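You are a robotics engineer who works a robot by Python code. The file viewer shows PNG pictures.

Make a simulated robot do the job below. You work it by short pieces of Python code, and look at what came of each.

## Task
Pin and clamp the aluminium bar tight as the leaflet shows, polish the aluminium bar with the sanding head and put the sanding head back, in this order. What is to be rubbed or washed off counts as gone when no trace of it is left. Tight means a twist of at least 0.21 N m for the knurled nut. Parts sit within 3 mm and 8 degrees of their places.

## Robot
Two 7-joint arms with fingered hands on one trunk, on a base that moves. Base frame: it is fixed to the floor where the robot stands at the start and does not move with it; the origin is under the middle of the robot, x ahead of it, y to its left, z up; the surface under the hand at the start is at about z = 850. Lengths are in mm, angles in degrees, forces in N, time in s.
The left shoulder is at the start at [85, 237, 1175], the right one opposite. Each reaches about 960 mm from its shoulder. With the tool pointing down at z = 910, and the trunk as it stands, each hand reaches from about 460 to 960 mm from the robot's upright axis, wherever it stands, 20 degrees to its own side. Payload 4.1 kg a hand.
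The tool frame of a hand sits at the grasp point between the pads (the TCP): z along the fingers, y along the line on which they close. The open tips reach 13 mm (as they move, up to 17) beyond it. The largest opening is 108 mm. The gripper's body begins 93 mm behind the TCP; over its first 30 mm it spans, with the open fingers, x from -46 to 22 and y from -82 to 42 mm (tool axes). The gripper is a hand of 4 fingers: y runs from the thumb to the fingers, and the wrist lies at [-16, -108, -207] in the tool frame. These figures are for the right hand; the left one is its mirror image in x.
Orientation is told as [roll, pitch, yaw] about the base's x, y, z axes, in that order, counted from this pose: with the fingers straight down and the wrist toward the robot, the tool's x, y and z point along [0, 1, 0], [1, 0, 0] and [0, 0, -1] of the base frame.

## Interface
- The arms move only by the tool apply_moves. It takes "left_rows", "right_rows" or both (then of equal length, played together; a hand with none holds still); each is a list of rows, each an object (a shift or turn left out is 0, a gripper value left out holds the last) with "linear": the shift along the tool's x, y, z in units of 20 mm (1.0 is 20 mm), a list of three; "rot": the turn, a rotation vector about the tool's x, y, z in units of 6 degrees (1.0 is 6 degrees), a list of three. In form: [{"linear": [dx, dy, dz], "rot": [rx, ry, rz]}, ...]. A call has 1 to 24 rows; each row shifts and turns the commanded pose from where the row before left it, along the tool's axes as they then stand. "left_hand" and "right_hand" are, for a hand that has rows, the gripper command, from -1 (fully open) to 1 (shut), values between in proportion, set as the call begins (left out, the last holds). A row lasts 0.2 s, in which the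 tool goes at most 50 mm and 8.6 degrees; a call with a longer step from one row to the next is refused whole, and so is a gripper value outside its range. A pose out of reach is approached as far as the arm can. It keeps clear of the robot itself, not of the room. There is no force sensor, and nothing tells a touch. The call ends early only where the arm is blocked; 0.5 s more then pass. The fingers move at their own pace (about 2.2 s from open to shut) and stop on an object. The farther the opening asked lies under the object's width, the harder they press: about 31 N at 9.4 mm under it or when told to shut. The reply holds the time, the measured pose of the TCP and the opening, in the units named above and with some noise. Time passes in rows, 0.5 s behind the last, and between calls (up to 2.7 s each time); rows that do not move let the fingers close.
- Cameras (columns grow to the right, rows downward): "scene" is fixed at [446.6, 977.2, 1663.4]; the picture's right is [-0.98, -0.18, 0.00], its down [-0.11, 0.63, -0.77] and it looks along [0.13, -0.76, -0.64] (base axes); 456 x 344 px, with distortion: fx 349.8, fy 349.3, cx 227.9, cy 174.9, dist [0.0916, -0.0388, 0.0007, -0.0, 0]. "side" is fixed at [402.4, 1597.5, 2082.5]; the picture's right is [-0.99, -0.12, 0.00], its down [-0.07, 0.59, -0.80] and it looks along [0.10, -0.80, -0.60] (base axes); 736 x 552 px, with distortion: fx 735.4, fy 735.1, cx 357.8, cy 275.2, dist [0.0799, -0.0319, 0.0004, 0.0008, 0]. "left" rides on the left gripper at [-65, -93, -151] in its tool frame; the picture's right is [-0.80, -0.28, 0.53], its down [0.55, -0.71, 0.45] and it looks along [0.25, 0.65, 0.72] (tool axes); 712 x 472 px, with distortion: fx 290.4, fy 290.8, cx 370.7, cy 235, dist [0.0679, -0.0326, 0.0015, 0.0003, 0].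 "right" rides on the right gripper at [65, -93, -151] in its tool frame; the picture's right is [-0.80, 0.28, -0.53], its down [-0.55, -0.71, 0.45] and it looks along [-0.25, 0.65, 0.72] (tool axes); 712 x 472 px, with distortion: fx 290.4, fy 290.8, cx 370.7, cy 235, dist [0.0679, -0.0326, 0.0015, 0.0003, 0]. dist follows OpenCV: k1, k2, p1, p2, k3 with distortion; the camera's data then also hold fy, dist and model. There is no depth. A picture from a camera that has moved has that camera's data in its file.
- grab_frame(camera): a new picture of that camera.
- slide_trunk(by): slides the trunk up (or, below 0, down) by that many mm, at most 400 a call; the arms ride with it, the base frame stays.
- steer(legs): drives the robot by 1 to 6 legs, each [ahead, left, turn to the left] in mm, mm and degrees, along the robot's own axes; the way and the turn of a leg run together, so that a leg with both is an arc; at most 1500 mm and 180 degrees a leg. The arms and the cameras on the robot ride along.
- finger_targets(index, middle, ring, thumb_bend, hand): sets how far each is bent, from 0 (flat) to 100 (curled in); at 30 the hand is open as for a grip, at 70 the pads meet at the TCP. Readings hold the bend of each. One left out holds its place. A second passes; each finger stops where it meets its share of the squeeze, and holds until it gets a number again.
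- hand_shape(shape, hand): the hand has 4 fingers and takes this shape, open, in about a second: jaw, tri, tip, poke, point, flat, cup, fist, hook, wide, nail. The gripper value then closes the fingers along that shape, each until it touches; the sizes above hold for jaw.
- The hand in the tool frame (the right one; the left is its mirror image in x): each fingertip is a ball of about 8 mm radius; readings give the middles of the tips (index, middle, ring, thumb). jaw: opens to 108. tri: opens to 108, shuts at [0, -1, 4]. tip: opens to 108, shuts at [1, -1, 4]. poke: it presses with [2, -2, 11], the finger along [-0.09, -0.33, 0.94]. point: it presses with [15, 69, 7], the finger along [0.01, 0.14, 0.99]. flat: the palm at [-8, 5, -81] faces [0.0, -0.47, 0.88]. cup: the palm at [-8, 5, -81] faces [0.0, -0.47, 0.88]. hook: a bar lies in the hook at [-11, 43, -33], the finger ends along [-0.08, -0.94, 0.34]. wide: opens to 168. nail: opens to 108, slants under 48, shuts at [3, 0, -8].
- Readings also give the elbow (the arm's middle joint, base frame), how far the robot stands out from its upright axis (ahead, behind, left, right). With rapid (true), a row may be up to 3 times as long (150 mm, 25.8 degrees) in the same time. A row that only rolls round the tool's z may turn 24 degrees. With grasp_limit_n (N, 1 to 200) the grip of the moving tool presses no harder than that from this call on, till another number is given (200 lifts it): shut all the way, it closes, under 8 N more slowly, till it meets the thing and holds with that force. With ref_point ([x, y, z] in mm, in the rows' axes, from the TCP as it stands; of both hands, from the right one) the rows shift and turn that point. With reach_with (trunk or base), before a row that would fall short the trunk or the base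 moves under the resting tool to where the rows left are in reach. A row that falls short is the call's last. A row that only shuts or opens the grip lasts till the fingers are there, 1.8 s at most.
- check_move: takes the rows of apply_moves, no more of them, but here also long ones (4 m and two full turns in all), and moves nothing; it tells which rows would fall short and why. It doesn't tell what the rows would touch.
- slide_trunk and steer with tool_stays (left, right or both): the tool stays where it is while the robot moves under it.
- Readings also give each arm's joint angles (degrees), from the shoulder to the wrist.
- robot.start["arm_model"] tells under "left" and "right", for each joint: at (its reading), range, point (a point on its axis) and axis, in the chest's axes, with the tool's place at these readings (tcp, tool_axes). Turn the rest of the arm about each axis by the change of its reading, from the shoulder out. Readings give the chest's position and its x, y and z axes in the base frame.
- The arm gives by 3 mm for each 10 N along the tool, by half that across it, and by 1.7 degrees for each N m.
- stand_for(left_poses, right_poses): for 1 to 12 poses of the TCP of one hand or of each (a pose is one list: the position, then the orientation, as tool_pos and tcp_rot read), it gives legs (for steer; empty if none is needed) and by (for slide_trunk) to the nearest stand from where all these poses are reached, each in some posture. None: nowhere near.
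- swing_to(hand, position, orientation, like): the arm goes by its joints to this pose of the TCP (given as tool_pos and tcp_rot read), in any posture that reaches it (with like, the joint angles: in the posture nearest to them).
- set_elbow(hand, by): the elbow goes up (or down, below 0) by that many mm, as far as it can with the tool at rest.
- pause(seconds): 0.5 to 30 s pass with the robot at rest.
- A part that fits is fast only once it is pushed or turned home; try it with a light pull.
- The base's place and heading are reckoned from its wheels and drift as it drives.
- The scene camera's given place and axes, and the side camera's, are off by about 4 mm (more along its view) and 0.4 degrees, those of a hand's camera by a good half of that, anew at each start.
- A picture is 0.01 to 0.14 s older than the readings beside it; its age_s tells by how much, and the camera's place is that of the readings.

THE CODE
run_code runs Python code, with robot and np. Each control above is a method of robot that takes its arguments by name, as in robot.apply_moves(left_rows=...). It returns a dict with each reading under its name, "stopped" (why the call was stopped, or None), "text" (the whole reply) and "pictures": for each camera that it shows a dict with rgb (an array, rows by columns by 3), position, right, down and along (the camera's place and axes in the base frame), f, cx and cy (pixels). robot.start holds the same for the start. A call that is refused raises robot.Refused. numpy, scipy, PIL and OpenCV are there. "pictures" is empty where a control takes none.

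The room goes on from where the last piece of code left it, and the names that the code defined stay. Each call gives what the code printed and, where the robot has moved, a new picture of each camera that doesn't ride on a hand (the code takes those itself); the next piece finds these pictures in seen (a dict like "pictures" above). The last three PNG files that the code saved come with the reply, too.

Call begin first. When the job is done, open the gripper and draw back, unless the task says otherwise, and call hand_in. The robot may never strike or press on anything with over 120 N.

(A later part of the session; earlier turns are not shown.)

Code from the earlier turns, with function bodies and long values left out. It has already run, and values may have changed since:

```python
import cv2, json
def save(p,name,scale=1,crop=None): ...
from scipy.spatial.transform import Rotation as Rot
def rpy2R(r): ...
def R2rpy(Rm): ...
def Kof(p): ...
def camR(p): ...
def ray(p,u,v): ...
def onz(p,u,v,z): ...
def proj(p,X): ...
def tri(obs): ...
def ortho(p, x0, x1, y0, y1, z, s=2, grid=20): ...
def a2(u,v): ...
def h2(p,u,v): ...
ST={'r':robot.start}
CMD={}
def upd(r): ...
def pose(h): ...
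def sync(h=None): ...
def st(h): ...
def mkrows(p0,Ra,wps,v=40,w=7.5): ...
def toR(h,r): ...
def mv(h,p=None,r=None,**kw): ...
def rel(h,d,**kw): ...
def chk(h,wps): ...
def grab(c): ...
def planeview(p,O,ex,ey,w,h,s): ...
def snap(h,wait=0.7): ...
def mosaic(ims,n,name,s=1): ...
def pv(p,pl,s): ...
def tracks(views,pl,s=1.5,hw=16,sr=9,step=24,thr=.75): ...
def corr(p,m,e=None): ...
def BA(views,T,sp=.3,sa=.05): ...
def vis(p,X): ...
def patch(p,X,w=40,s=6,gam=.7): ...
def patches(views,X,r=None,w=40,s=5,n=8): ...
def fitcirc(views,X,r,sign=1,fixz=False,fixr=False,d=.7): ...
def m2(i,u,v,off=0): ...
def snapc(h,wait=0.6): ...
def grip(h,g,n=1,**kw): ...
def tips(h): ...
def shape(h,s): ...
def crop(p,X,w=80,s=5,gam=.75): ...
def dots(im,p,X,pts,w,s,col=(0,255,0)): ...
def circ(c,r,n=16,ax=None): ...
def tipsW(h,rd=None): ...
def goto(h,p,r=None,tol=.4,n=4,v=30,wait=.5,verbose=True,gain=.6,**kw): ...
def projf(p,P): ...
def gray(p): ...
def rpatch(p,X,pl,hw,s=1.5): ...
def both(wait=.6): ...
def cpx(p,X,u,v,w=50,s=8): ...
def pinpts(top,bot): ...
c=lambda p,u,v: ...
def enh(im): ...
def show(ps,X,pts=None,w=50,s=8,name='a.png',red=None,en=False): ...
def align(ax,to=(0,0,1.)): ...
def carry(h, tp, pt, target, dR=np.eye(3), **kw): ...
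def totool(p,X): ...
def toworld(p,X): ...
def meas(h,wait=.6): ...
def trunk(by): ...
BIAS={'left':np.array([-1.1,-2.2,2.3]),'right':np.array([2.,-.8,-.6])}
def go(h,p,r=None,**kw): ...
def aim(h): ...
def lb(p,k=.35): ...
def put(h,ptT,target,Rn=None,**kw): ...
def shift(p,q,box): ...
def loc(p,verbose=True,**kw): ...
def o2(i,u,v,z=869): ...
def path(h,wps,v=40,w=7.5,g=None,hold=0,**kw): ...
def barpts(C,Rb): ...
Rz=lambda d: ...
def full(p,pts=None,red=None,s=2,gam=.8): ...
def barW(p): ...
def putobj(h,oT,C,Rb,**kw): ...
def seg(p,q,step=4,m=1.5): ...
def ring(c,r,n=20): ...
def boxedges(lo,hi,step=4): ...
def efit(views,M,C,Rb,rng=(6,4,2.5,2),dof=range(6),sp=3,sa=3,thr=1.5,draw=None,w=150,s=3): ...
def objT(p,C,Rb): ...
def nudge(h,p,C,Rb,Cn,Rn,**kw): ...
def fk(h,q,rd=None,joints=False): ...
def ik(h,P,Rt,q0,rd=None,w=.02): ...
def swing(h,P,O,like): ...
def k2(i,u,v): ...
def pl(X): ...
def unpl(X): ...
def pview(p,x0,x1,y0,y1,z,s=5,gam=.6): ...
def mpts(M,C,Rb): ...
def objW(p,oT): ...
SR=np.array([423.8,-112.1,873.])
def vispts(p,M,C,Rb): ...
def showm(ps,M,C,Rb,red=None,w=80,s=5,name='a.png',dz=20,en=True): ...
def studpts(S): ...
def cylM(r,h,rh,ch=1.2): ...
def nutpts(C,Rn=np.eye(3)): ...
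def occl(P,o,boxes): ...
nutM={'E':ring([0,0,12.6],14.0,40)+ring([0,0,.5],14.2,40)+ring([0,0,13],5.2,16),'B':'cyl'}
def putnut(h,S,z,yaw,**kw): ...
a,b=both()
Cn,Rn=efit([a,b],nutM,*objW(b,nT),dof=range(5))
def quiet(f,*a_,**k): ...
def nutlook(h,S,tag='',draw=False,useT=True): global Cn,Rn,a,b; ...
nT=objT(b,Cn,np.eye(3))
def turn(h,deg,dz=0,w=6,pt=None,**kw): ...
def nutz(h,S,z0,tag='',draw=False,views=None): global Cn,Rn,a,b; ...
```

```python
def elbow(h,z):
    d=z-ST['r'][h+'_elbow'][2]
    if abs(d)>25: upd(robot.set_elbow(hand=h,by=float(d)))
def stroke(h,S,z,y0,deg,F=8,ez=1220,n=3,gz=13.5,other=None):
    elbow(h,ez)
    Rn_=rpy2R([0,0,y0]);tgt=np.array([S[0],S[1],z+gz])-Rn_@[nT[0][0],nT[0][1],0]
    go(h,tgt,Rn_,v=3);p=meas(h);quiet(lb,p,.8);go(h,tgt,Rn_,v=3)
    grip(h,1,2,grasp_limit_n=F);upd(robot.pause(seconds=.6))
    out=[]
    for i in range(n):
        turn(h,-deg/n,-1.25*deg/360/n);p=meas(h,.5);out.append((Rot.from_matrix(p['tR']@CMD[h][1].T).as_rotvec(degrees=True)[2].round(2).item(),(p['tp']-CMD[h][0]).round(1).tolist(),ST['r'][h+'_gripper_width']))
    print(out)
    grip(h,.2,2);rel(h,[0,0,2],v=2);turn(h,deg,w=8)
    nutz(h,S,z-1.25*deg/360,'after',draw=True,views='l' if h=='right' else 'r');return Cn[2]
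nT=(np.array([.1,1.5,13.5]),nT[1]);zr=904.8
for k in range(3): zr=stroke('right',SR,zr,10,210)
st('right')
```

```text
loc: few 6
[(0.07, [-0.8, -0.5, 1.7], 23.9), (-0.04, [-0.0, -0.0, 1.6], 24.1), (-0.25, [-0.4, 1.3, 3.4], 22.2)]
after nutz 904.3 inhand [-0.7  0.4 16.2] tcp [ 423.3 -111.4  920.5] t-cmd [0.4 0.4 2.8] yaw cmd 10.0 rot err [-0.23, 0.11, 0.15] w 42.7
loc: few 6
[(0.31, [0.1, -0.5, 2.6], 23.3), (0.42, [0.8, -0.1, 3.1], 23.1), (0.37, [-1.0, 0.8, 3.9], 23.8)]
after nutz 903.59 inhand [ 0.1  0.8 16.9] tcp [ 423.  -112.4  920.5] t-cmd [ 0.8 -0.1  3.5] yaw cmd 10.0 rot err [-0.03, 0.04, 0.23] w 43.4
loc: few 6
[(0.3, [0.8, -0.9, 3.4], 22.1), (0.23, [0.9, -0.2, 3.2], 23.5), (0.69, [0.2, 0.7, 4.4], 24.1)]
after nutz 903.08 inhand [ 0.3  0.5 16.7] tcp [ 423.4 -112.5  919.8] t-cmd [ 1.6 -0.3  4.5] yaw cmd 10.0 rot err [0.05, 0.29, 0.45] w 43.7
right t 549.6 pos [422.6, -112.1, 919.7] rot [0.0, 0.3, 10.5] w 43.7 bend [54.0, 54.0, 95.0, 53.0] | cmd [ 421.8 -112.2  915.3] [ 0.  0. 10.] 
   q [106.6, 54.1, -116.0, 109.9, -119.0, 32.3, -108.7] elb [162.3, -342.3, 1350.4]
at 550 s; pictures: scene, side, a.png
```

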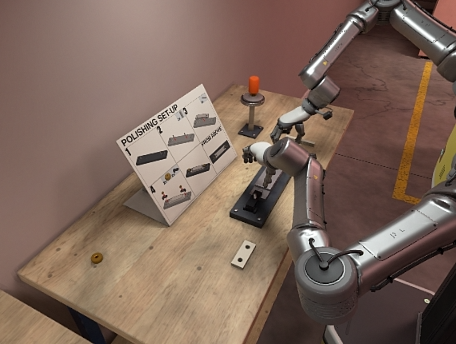

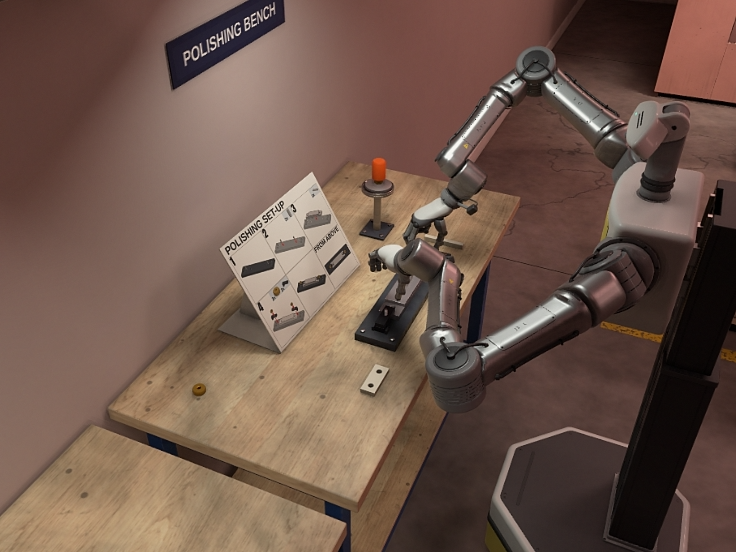

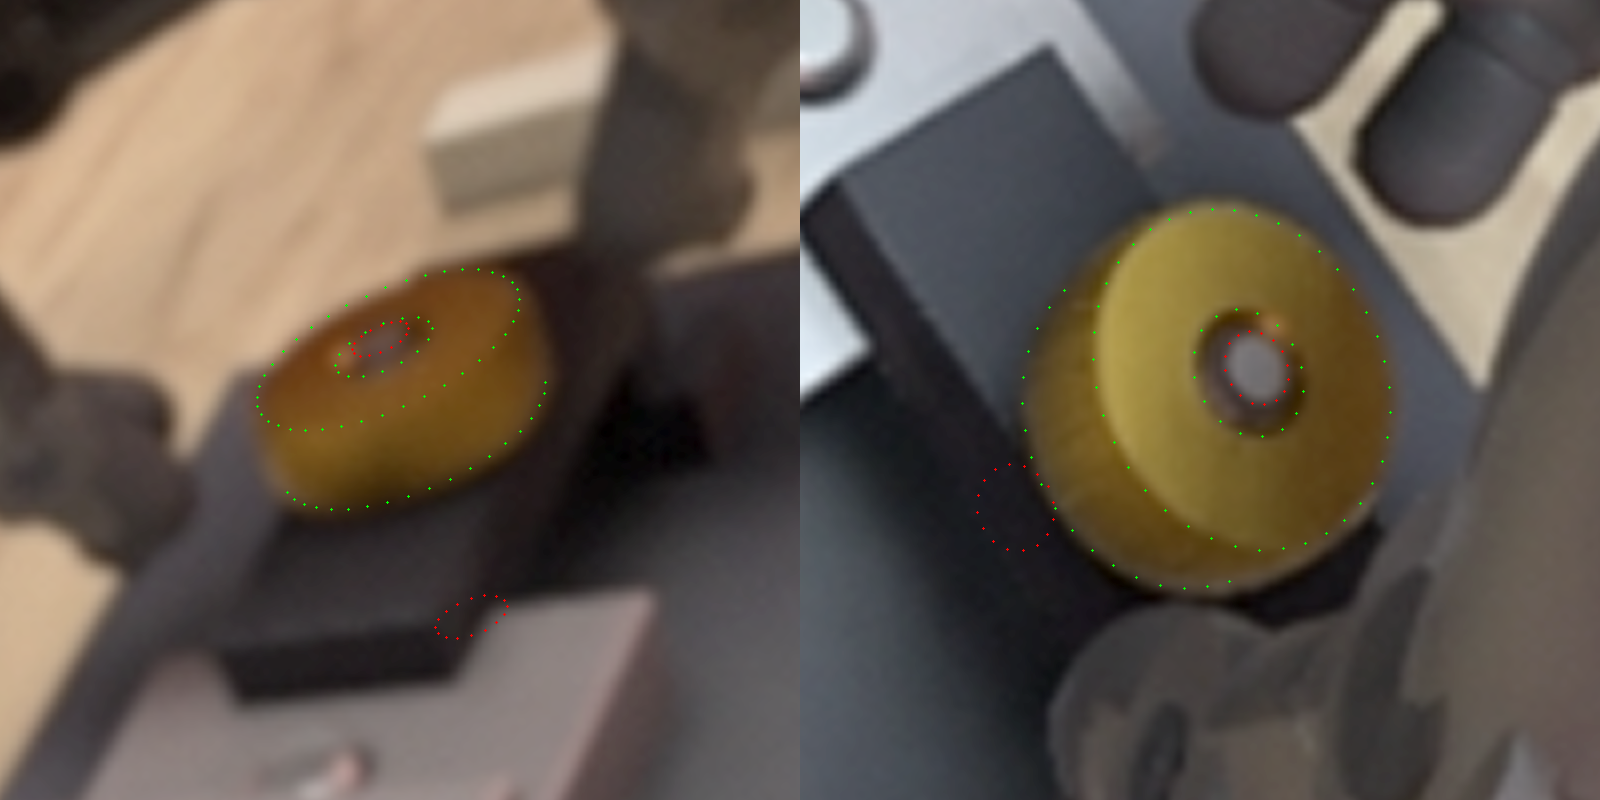

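```python
def resync(h):
    p=meas(h);CMD[h]=[p['tp'].copy(),p['tR'].copy()];BIAS[h]=np.zeros(3);return p
def stroke(h,S,z,y0,deg,F=8,ez=1220,n=3,gz=13.5):
    elbow(h,ez);resync(h)
    Rn_=rpy2R([0,0,y0]);tgt=np.array([S[0],S[1],z+gz])-Rn_@[nT[0][0],nT[0][1],0]
    go(h,tgt,Rn_,v=3);p=meas(h);quiet(lb,p,.8);go(h,tgt,Rn_,v=3)
    grip(h,1,2,grasp_limit_n=F);upd(robot.pause(seconds=.6))
    out=[]
    for i in range(n):
        turn(h,-deg/n,-1.25*deg/360/n);p=quiet(meas,h,.5);out.append((Rot.from_matrix(p['tR']@CMD[h][1].T).as_rotvec(degrees=True)[2].round(2).item(),(p['tp']-CMD[h][0]).round(1).tolist(),ST['r'][h+'_gripper_width']))
    print(out);tips(h)
    grip(h,.2,2);rel(h,[0,0,2],v=2);turn(h,deg,w=8)
    nutz(h,S,z-1.25*deg/360,'after',draw=True,views='l' if h=='right' else 'r');return Cn[2]
for k in range(3): zr=stroke('right',SR,zr,10,210)
```

```text
[(0.17, [0.5, 1.0, -0.3], 23.6), (0.22, [0.9, 0.8, -0.1], 24.0), (0.52, [0.1, 1.0, 0.1], 24.3)]
right w 24.3 bend [61.0, 61.0, 100.0, 61.0] tips [[9.9, 19.5, 4.3], [-9.4, 19.7, 4.4], [-27.3, -4.2, -70.3], [-0.4, -18.8, 3.6]]
after nutz 902.45 inhand [ 0.3 -0.3 16.1] tcp [ 424.1 -112.2  918.6] t-cmd [1.9 0.6 1.1] yaw cmd 10.0 rot err [-0.24, -0.02, 0.19] w 43.4
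[(0.1, [-0.3, 0.3, 0.2], 23.6), (0.28, [0.2, -0.0, 0.1], 24.5), (0.52, [-0.7, -0.8, 0.7], 23.7)]
right w 23.7 bend [61.0, 62.0, 100.0, 61.0] tips [[10.0, 19.7, 4.3], [-9.1, 19.5, 3.9], [-26.6, -4.3, -70.6], [-0.9, -20.3, 2.6]]
after nutz 901.56 inhand [-0.6 -0.6 16.6] tcp [ 424.4 -111.5  918.1] t-cmd [1.7 0.5 1.5] yaw cmd 10.0 rot err [0.24, 0.25, 0.28] w 43.8
[(-0.1, [-0.3, 1.1, -0.1], 22.9), (0.2, [0.4, 0.4, 0.2], 21.7), (0.17, [-0.8, 1.7, 1.5], 21.9)]
right w 21.9 bend [61.0, 62.0, 100.0, 61.0] tips [[10.5, 18.3, 4.5], [-8.5, 18.6, 3.9], [-26.9, -3.5, -70.7], [-1.2, -19.2, 2.9]]
after nutz 900.65 inhand [-0.7  1.2 16.1] tcp [ 422.5 -111.6  916.8] t-cmd [-0.3  1.2 -0.2] yaw cmd 10.0 rot err [-0.06, 0.28, 0.34] w 42.7
at 626 s; pictures: scene, side, a.png
```

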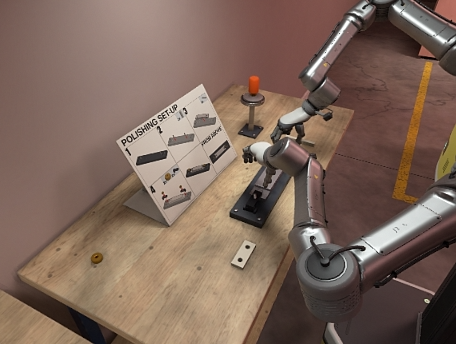

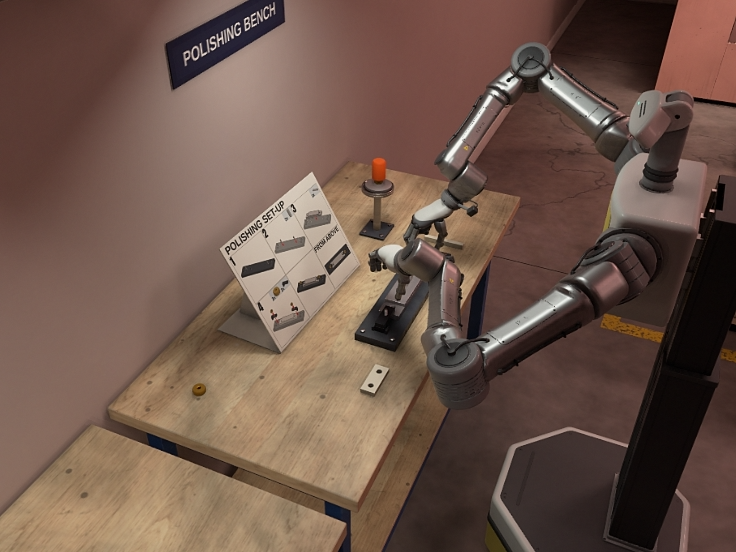

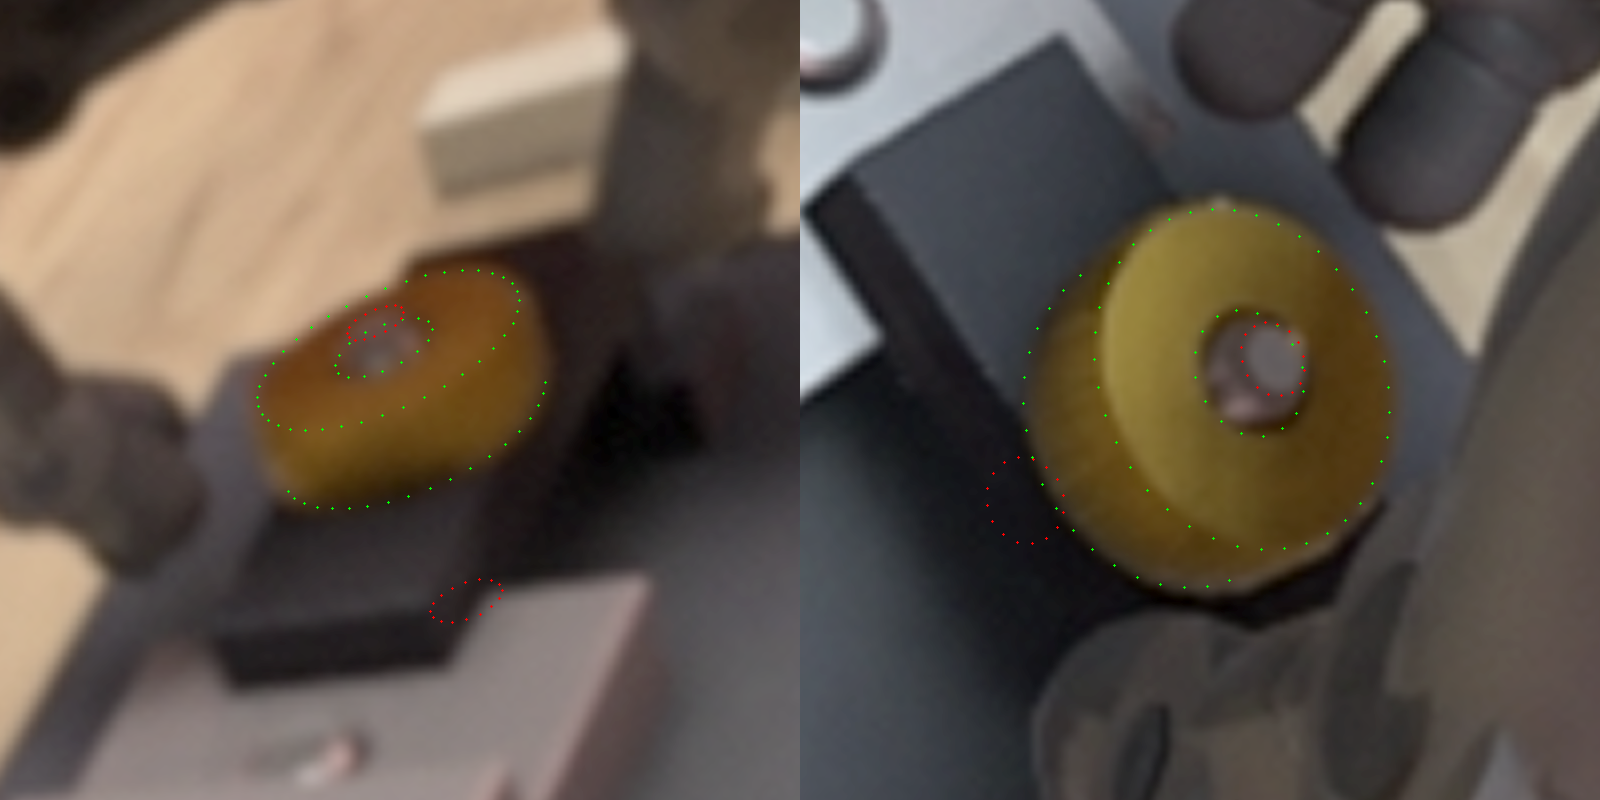

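```python
def lag(h,wait=.6):
    p=quiet(meas,h,wait);return p,Rot.from_matrix(p['tR']@CMD[h][1].T).as_rotvec(degrees=True)
def regrip(h,S,z,y0,F,gz=13.8,ez=1230):
    elbow(h,ez);resync(h)
    Rn_=rpy2R([0,0,y0]);tgt=np.array([S[0],S[1],z+gz])-Rn_@[nT[0][0],nT[0][1],0]
    go(h,tgt,Rn_,v=3);p=meas(h);quiet(lb,p,.8);go(h,tgt,Rn_,v=3)
    grip(h,1,2,grasp_limit_n=F);upd(robot.pause(seconds=.8))
def feel(h,steps,S,name='a.png'):
    ims=[];tot=0;ps=[]
    for d in steps:
        if d: turn(h,-d,w=3)
        tot+=d;p,e=lag(h);r=ST['r'];ps.append(p)
        print(tot,'lag',e.round(2).tolist(),'dp',p['tp']-CMD[h][0],'tcpz',p['tp'][2].round(1),'w',r[h+'_gripper_width'],[r[h+'_fingertips'][i] for i in(0,1,3)])
        ims.append(enh(crop(p,toworld(p,[0,1.5,7]),40,4)))
    mosaic(ims,5,name);return ps
print(ST['r']['chest position'])
regrip('right',SR,900.6,10,8)
ps=feel('right',[0,15,15,15,15,15,15,15,15,15],SR)
```

```text
[-102.4, 158.6, 1206.7]
0 lag [-0.01, -0.12, -0.18] dp [0.8 0.4 0.7] tcpz 914.9 w 23.0 [[9.2, 19.0, 4.6], [-9.6, 19.2, 4.1], [-0.3, -21.2, 3.0]]
15 lag [-0.21, -0.39, -0.12] dp [0.6 0.1 0.7] tcpz 914.9 w 24.0 [[7.9, 18.8, 3.8], [-9.8, 18.4, 3.9], [-0.3, -21.2, 3.0]]
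30 lag [0.03, -0.06, 0.13] dp [1.1 0.6 0.9] tcpz 915.1 w 23.6 [[8.5, 18.6, 4.1], [-10.2, 18.7, 4.0], [-0.3, -21.2, 3.0]]
45 lag [-0.2, -0.33, -0.02] dp [1.8 1.  1.2] tcpz 915.3 w 23.6 [[8.5, 18.6, 4.1], [-10.2, 18.7, 4.0], [-0.3, -21.2, 3.0]]
60 lag [-0.04, -0.26, 0.04] dp [1.3 1.  1.1] tcpz 915.3 w 23.0 [[9.5, 17.7, 3.5], [-9.1, 18.9, 5.1], [-0.3, -21.2, 3.0]]
75 lag [-0.14, -0.39, 0.03] dp [ 2.   0.5 -0.3] tcpz 913.9 w 24.1 [[10.1, 17.1, 4.2], [-9.1, 18.9, 5.1], [-0.3, -21.2, 3.0]]
90 lag [0.03, -0.26, -0.2] dp [ 2.6  0.7 -0.3] tcpz 913.8 w 24.5 [[9.8, 17.9, 4.5], [-9.9, 19.9, 4.1], [-0.5, -20.1, 2.7]]
105 lag [-0.07, -0.21, -0.14] dp [ 2.6  0.3 -0.7] tcpz 913.5 w 24.9 [[9.2, 17.9, 4.0], [-9.9, 19.9, 4.1], [-0.5, -20.1, 2.7]]
120 lag [0.04, -0.15, -0.05] dp [ 2.  -0.3 -0.5] tcpz 913.7 w 24.2 [[10.2, 18.5, 4.3], [-8.6, 19.1, 4.2], [-0.5, -20.1, 2.7]]
135 lag [0.05, 0.09, -0.15] dp [ 1.9 -0.7 -0. ] tcpz 914.2 w 23.9 [[9.3, 18.4, 4.9], [-8.6, 19.1, 4.2], [-0.5, -20.1, 2.7]]
at 652 s; pictures: scene, side, a.png
```

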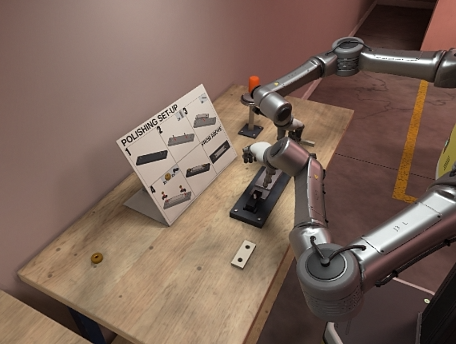

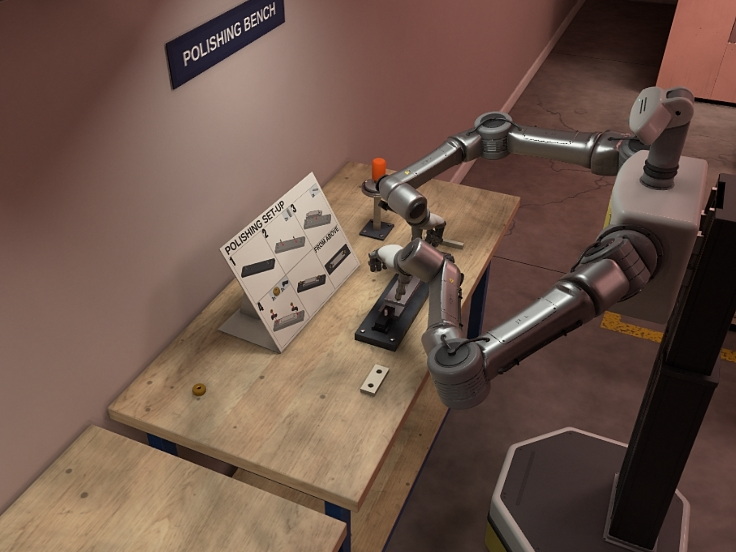

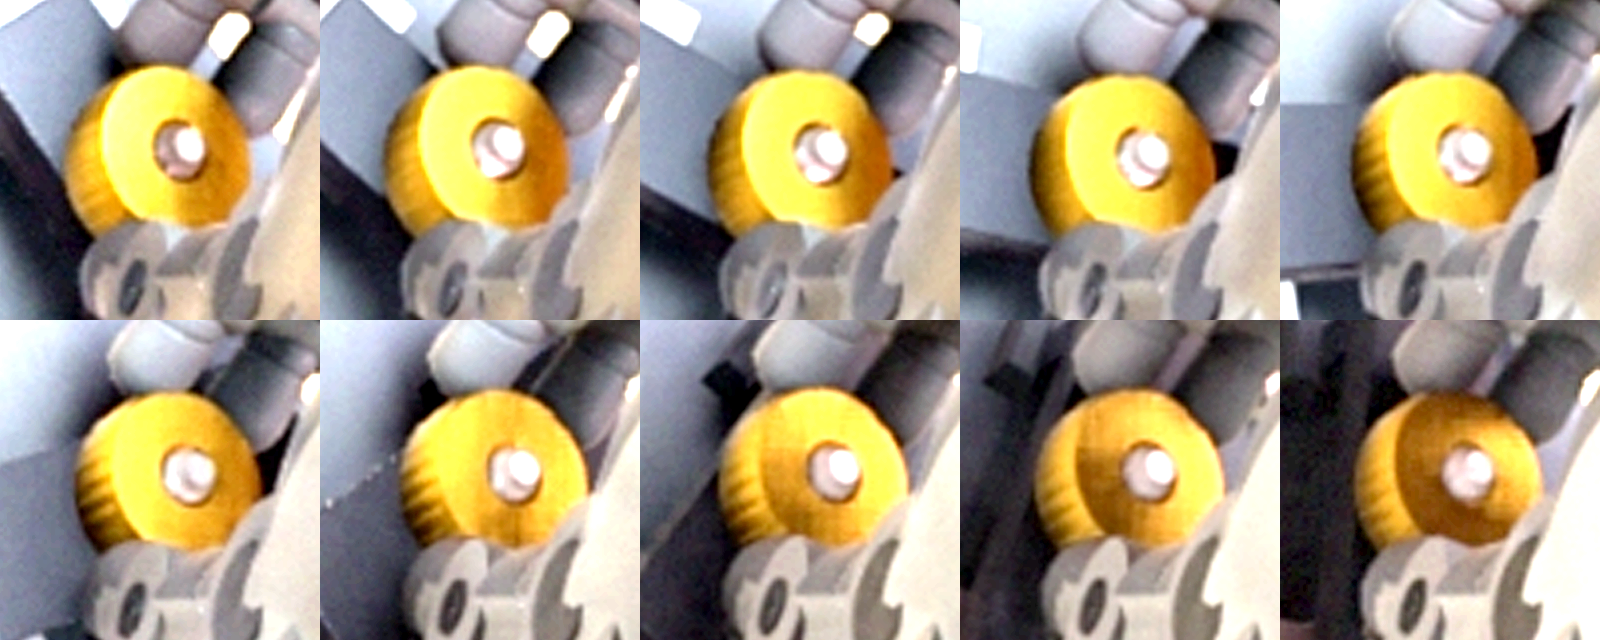

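```python
ps+=feel('right',[15,15,15,15,15],SR)
def nuttop(p,S,z,s=10,yaw=None):
    yaw=R2rpy(p['tR'])[2] if yaw is None else yaw
    Rr_=Rz(yaw);im=planeview(p,np.array([S[0],S[1],z])+Rr_@[16,16,0],-Rr_[:,1],-Rr_[:,0],32,32,s).astype('f4')
    g=im[...,0]+im[...,1];g=cv2.GaussianBlur(g,(0,0),s*.3)/(cv2.GaussianBlur(g,(0,0),s*1.5)+1)-1
    return np.clip(128+g*2500,0,255).astype('u1')
mosaic([nuttop(p,SR,913.6) for p in ps],5,'b.png')
```

```text
15 lag [-0.05, 0.12, -0.07] dp [ 1.6 -0.6  0. ] tcpz 914.2 w 25.1 [[9.5, 19.1, 4.0], [-9.9, 20.2, 3.7], [-0.5, -20.1, 2.7]]
30 lag [-0.12, -0.36, -0.12] dp [ 1.5 -1.1  0.2] tcpz 914.4 w 24.8 [[9.5, 19.1, 4.0], [-9.9, 20.2, 3.7], [-0.5, -20.1, 2.7]]
45 lag [-0.51, 0.03, 0.14] dp [ 1.1 -0.3  0.5] tcpz 914.7 w 25.5 [[9.5, 19.1, 4.0], [-9.0, 19.9, 3.9], [-1.0, -20.4, 1.7]]
60 lag [-0.27, -0.26, -0.05] dp [1.  0.4 0.7] tcpz 914.8 w 26.0 [[9.5, 19.1, 4.0], [-9.0, 19.9, 3.9], [-1.0, -20.4, 1.7]]
75 lag [-0.15, 0.03, 0.02] dp [-0.8  2.2  0.5] tcpz 914.7 w 24.4 [[9.6, 18.5, 5.0], [-9.1, 18.9, 3.5], [-1.0, -20.5, 2.8]]
at 662 s; pictures: scene, side, a.png, b.png
```

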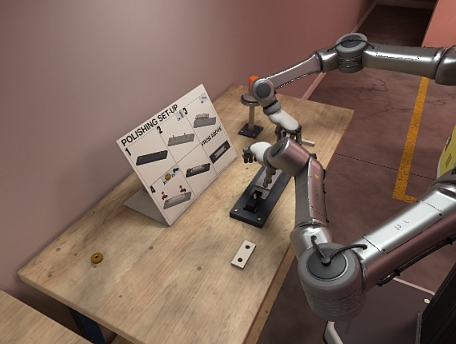

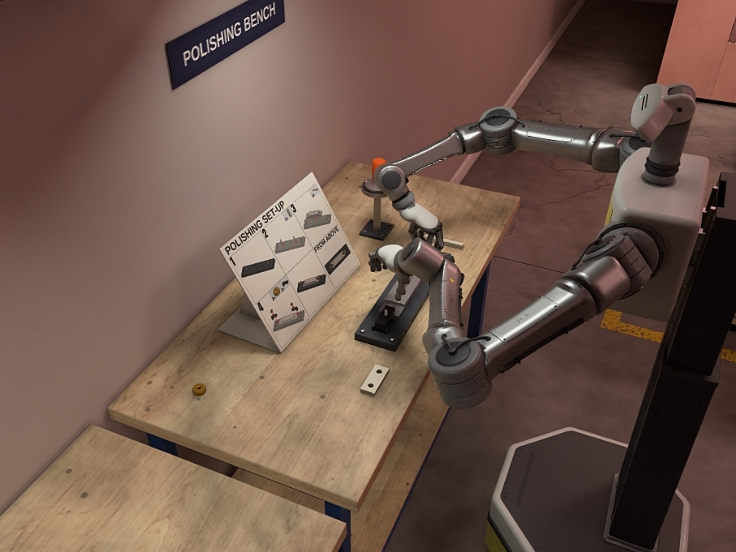

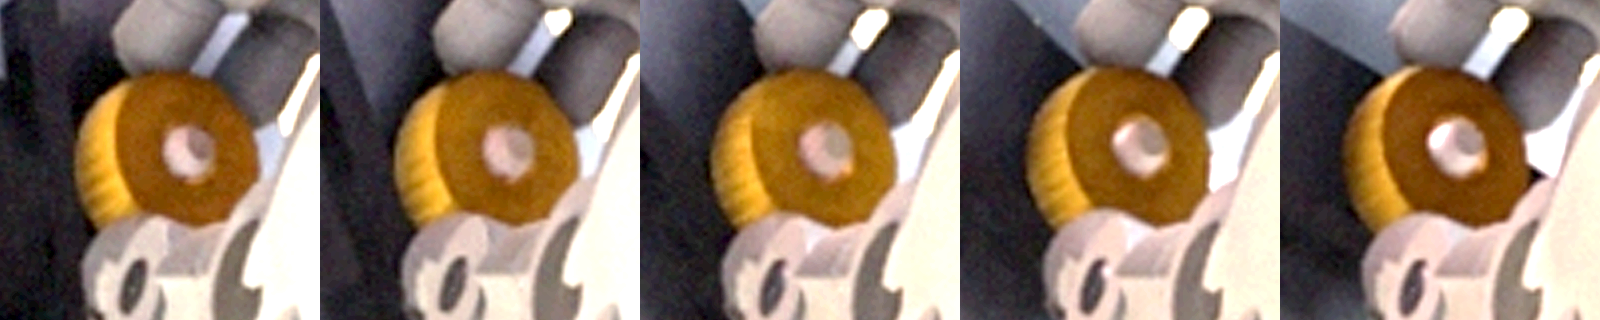

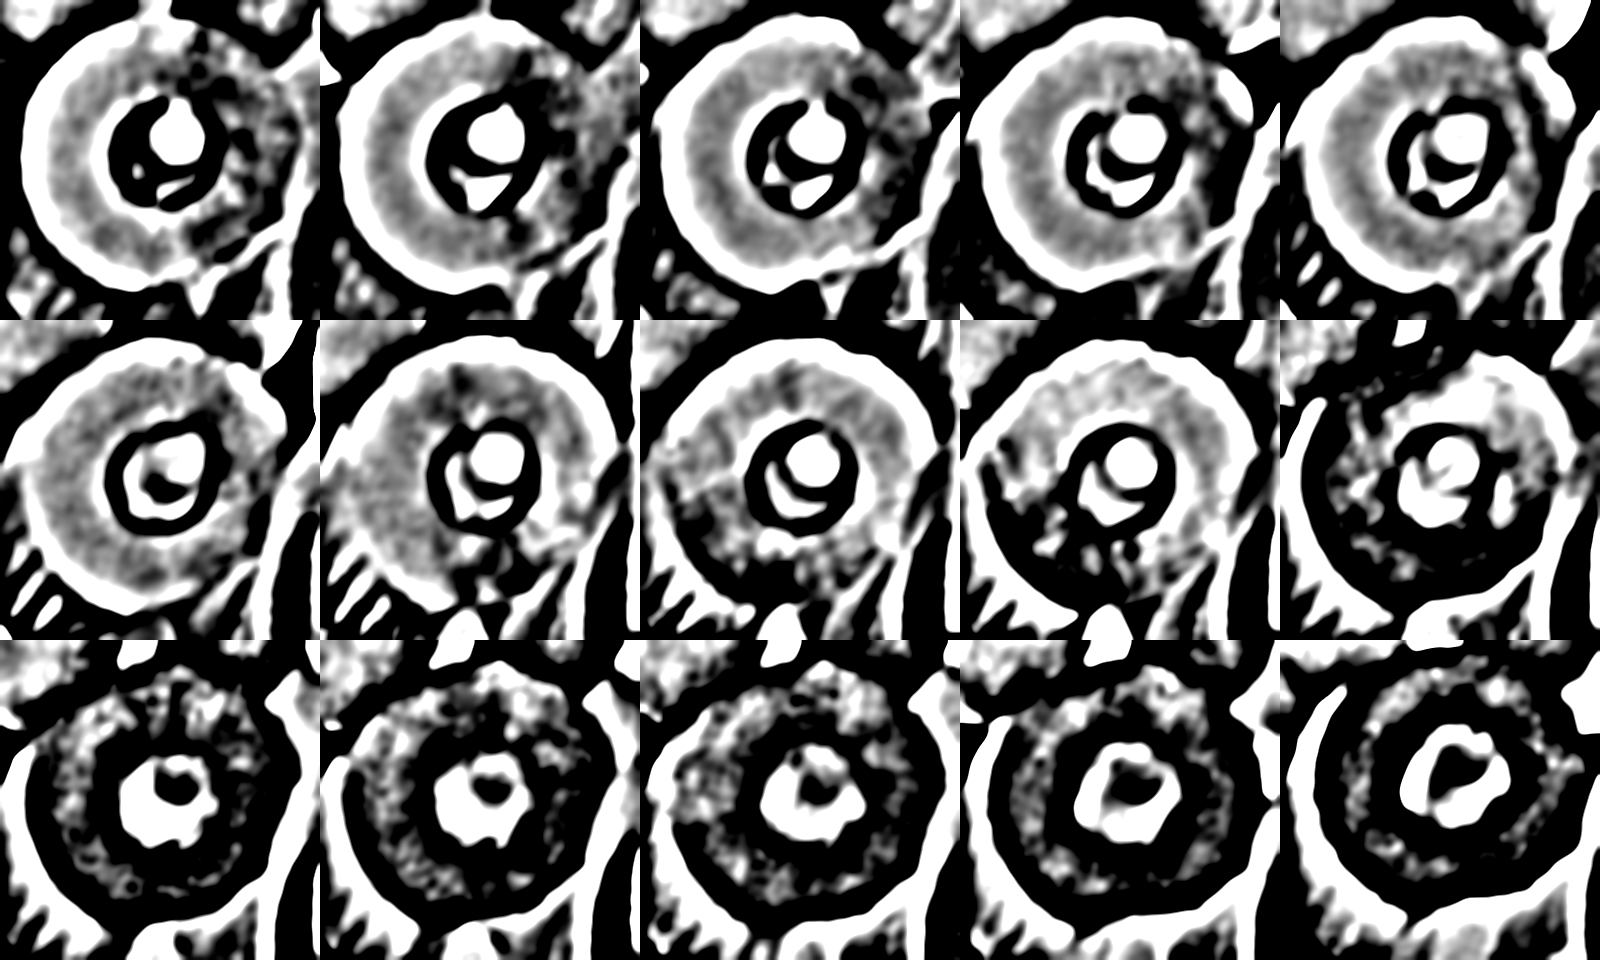

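```python
def knurl(p,S,zb,hand=True,half=60):
    d=p['position'][:2]-np.array(S[:2]);az=np.degrees(np.arctan2(d[1],d[0]))
    th=np.arange(-half,half,.25)+(az if hand else round(az/30)*30);zz=np.linspace(11,2,18)+zb
    P=np.stack(np.broadcast_arrays(S[0]+14.3*np.cos(np.radians(th))[None],S[1]+14.3*np.sin(np.radians(th))[None],zz[:,None]),-1)
    u,v=projf(p,P);g=cv2.remap(p['rgb'][...,:2].astype('f4').sum(2),u,v,cv2.INTER_CUBIC)
    g=cv2.GaussianBlur(g,(0,0),sigmaX=3,sigmaY=2)/(cv2.GaussianBlur(g,(0,0),sigmaX=22,sigmaY=2)+1)-1
    return th,g
def kshow(ps,S,zb,name='a.png'):
    save(np.vstack([np.vstack([np.clip(128+knurl(p,S,zb)[1]*1500,0,255).astype('u1'),np.zeros((2,480),'u1')]) for p in ps]),name,3)
kshow(ps,SR,900.2)
for p in ps:
    th,g=knurl(p,SR,900.2);m=g.mean(0)[80:300];t_=th[80:300];Ns=np.arange(20,70);A=np.array([(m*np.hanning(len(m))*np.exp(-1j*N*np.radians(t_))).sum() for N in Ns]);k=abs(A).argmax();print(Ns[k],abs(A[k]).round(2),end=' | ')
```

```text
34 1.35 | 36 1.15 | 30 1.97 | 28 0.68 | 29 5.03 | 29 9.9 | 29 10.5 | 29 7.37 | 29 5.63 | 28 4.57 | 29 4.5 | 30 3.53 | 32 3.09 | 33 2.44 | 26 2.34 |
at 662 s; pictures: a.png
```

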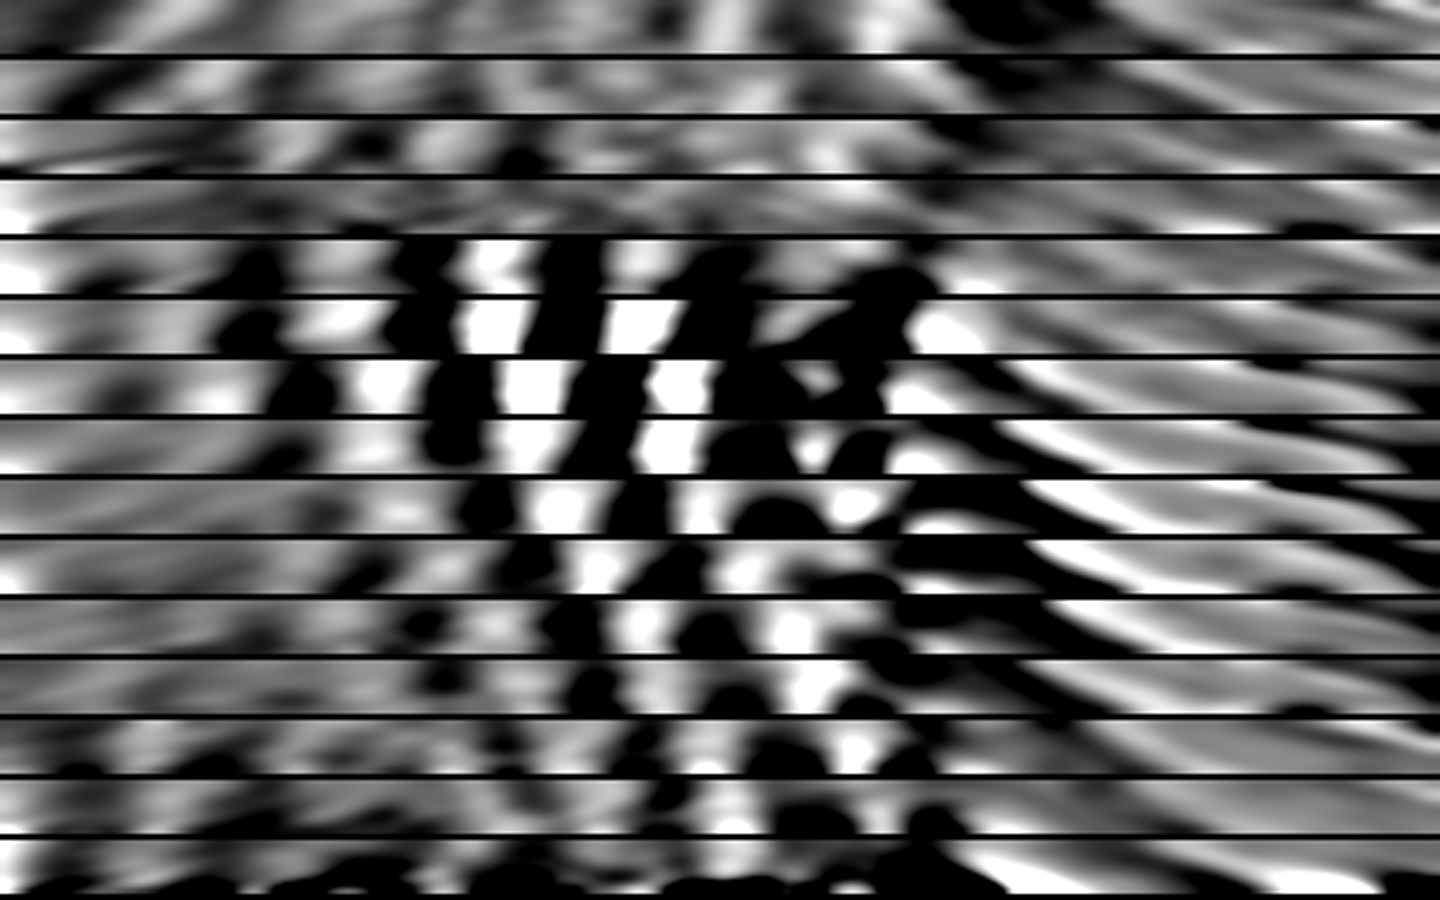

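```python
def kphase(p,S,zb):
    th,g=knurl(p,S,zb);m=g[3:14].mean(0)[60:300];t_=th[60:300];A=(m*np.hanning(len(m))*np.exp(-1j*30*np.radians(t_))).sum()
    return (-np.degrees(np.angle(A))/30)%12,abs(A)
def feel(h,steps,S,zb=900.2,name='a.png'):
    tot=0;ps=[]
    for d in steps:
        if d: turn(h,-d,w=2)
        tot+=d;p,e=lag(h);r=ST['r'];ps.append(p);ph,A=kphase(p,S,zb)
        print(tot,'knurl %.1f (%.1f)'%(ph,A),'lag',e.round(2).tolist(),'dp',p['tp']-CMD[h][0],'tcpz',p['tp'][2].round(1),'w',r[h+'_gripper_width'],[r[h+'_fingertips'][i] for i in(0,1,3)])
    mosaic([enh(crop(p,toworld(p,[0,1.5,7]),40,4)) for p in ps],5,name);return ps
grip('right',.2,2);rel('right',[0,0,2],v=2);turn('right',150,w=8)
nutz('right',SR,900.3,views='l')
regrip('right',SR,900.4,-52,8)
ps=feel('right',[0]+[4]*7,SR)
```

```text
nutz 901.12 inhand [-1.5  1.6 15.6] tcp [ 423.9 -109.9  916.7] t-cmd [1.5 1.4 0.5] yaw cmd -50.0 rot err [-0.15, -0.14, -0.12] w 43.5
0 knurl 8.5 (5.7) lag [-0.12, -0.11, 0.12] dp [ 0.5 -0.4  0.2] tcpz 914.5 w 20.8 [[10.2, 18.4, 5.1], [-8.5, 18.6, 3.8], [-1.2, -20.3, 3.0]]
4 knurl 7.9 (8.5) lag [0.02, -0.13, -0.05] dp [ 0.7 -0.7 -0. ] tcpz 914.2 w 21.0 [[9.5, 17.2, 5.4], [-8.5, 18.6, 3.8], [-1.2, -20.3, 3.0]]
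8 knurl 7.8 (7.9) lag [-0.02, -0.19, 0.17] dp [ 0.8 -0.2 -0.1] tcpz 914.2 w 20.6 [[10.8, 16.9, 5.2], [-10.6, 18.3, 3.4], [-1.2, -20.3, 3.0]]
12 knurl 7.6 (9.9) lag [-0.19, -0.13, -0.01] dp [ 2.   0.3 -0.3] tcpz 914.0 w 20.4 [[10.6, 17.1, 5.0], [-8.7, 19.3, 3.6], [-1.2, -20.3, 3.0]]
16 knurl 7.5 (9.8) lag [0.17, -0.07, 0.27] dp [ 2.2 -0.   0. ] tcpz 914.3 w 21.0 [[10.6, 17.1, 5.0], [-8.7, 19.3, 3.6], [-1.2, -20.3, 3.0]]
20 knurl 7.5 (10.6) lag [0.19, -0.02, 0.28] dp [ 2.  -0.3  0.5] tcpz 914.7 w 21.1 [[9.8, 16.1, 5.4], [-8.7, 19.3, 3.6], [-1.2, -20.3, 3.0]]
24 knurl 7.6 (12.3) lag [0.24, -0.08, 0.35] dp [2.5 0.1 0.3] tcpz 914.6 w 22.0 [[9.8, 16.1, 5.4], [-8.7, 19.3, 3.6], [-1.2, -20.3, 3.0]]
28 knurl 7.9 (10.7) lag [0.09, -0.13, 0.2] dp [2.9 0.6 0.4] tcpz 914.6 w 21.0 [[9.8, 16.1, 5.4], [-8.8, 19.8, 4.1], [-1.2, -20.3, 3.0]]
at 686 s; pictures: scene, side, a.png
```

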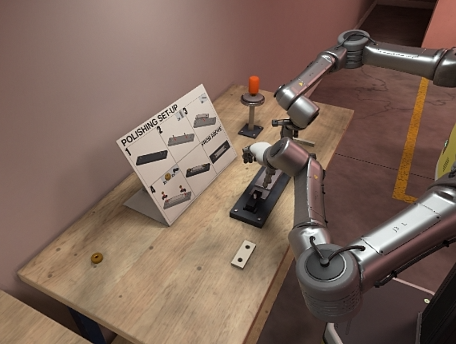

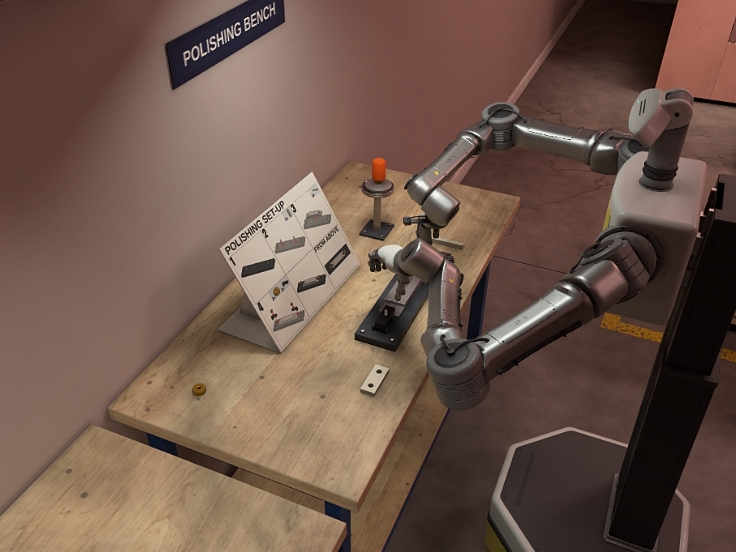

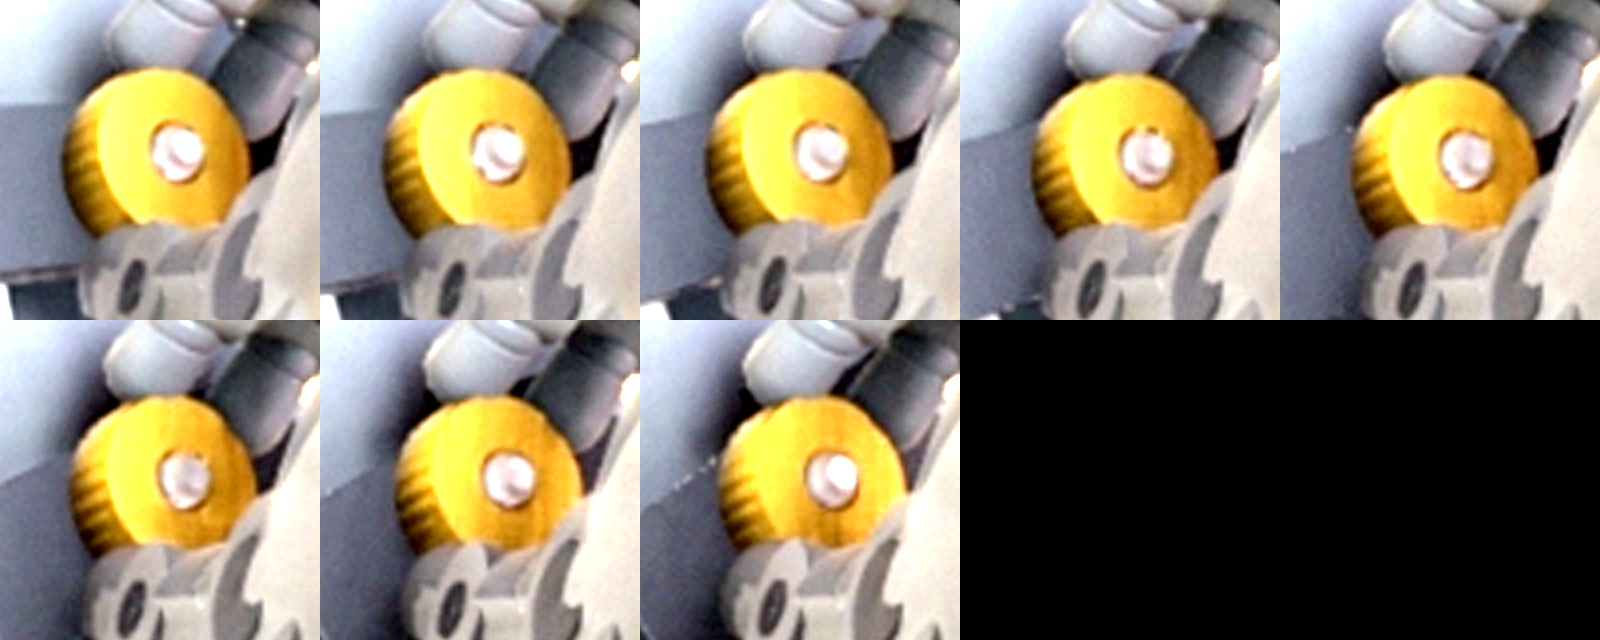

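```python
grip('right',.2,2);rel('right',[0,0,2],v=2);turn('right',28,w=8)
regrip('right',SR,900.2,-52,18)
ps=feel('right',[0]+[4]*9,SR)
```

```text
0 knurl 7.8 (6.5) lag [-0.21, -0.35, -0.02] dp [-0.1  0.2  0.1] tcpz 914.0 w 22.5 [[10.2, 18.6, 4.2], [-8.9, 18.2, 4.2], [-0.4, -19.4, 3.8]]
4 knurl 7.4 (7.7) lag [-0.28, -0.09, 0.07] dp [0.1 0.3 0.3] tcpz 914.3 w 21.5 [[9.5, 18.1, 4.2], [-10.1, 18.1, 5.0], [-0.4, -19.4, 3.8]]
8 knurl 4.5 (8.6) lag [-0.31, -0.29, 0.25] dp [ 0.2 -0.4 -0.2] tcpz 913.8 w 21.6 [[9.5, 18.1, 4.2], [-8.8, 18.2, 5.6], [-0.4, -19.4, 3.8]]
12 knurl 1.5 (10.3) lag [-0.28, -0.46, 0.29] dp [ 0.1 -0.3 -0.2] tcpz 913.8 w 21.6 [[9.5, 18.1, 4.2], [-8.8, 18.2, 5.6], [-0.4, -19.4, 3.8]]
16 knurl 10.8 (10.0) lag [-0.24, -0.19, 0.14] dp [ 0.6 -0.1  0.1] tcpz 914.1 w 21.0 [[10.0, 17.0, 4.0], [-8.8, 18.2, 5.6], [-0.4, -19.4, 3.8]]
20 knurl 8.0 (10.5) lag [-0.35, -0.08, 0.32] dp [0.6 0.1 0.4] tcpz 914.4 w 21.3 [[8.5, 17.6, 4.2], [-9.0, 18.9, 4.4], [-0.4, -19.4, 3.8]]
24 knurl 4.7 (11.8) lag [-0.03, -0.18, 0.4] dp [ 0.3 -0.2  0.2] tcpz 914.2 w 21.6 [[8.5, 17.6, 4.2], [-9.0, 18.9, 4.4], [-0.4, -19.4, 3.8]]
28 knurl 3.9 (9.3) lag [0.02, -0.41, 0.42] dp [0.8 0.1 0.8] tcpz 914.7 w 21.6 [[8.5, 17.6, 4.2], [-9.0, 18.9, 4.4], [-0.4, -19.4, 3.8]]
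32 knurl 3.4 (11.4) lag [-0.14, -0.27, 0.24] dp [2.  0.6 0.3] tcpz 914.2 w 21.8 [[8.5, 17.6, 4.2], [-10.4, 19.6, 4.8], [-0.1, -18.0, 3.3]]
36 knurl 3.5 (10.9) lag [0.2, -0.02, 0.15] dp [2.2 0.7 0.5] tcpz 914.4 w 21.5 [[11.1, 16.7, 4.3], [-10.4, 19.6, 4.8], [-0.1, -18.0, 3.3]]
at 710 s; pictures: scene, side, a.png
```

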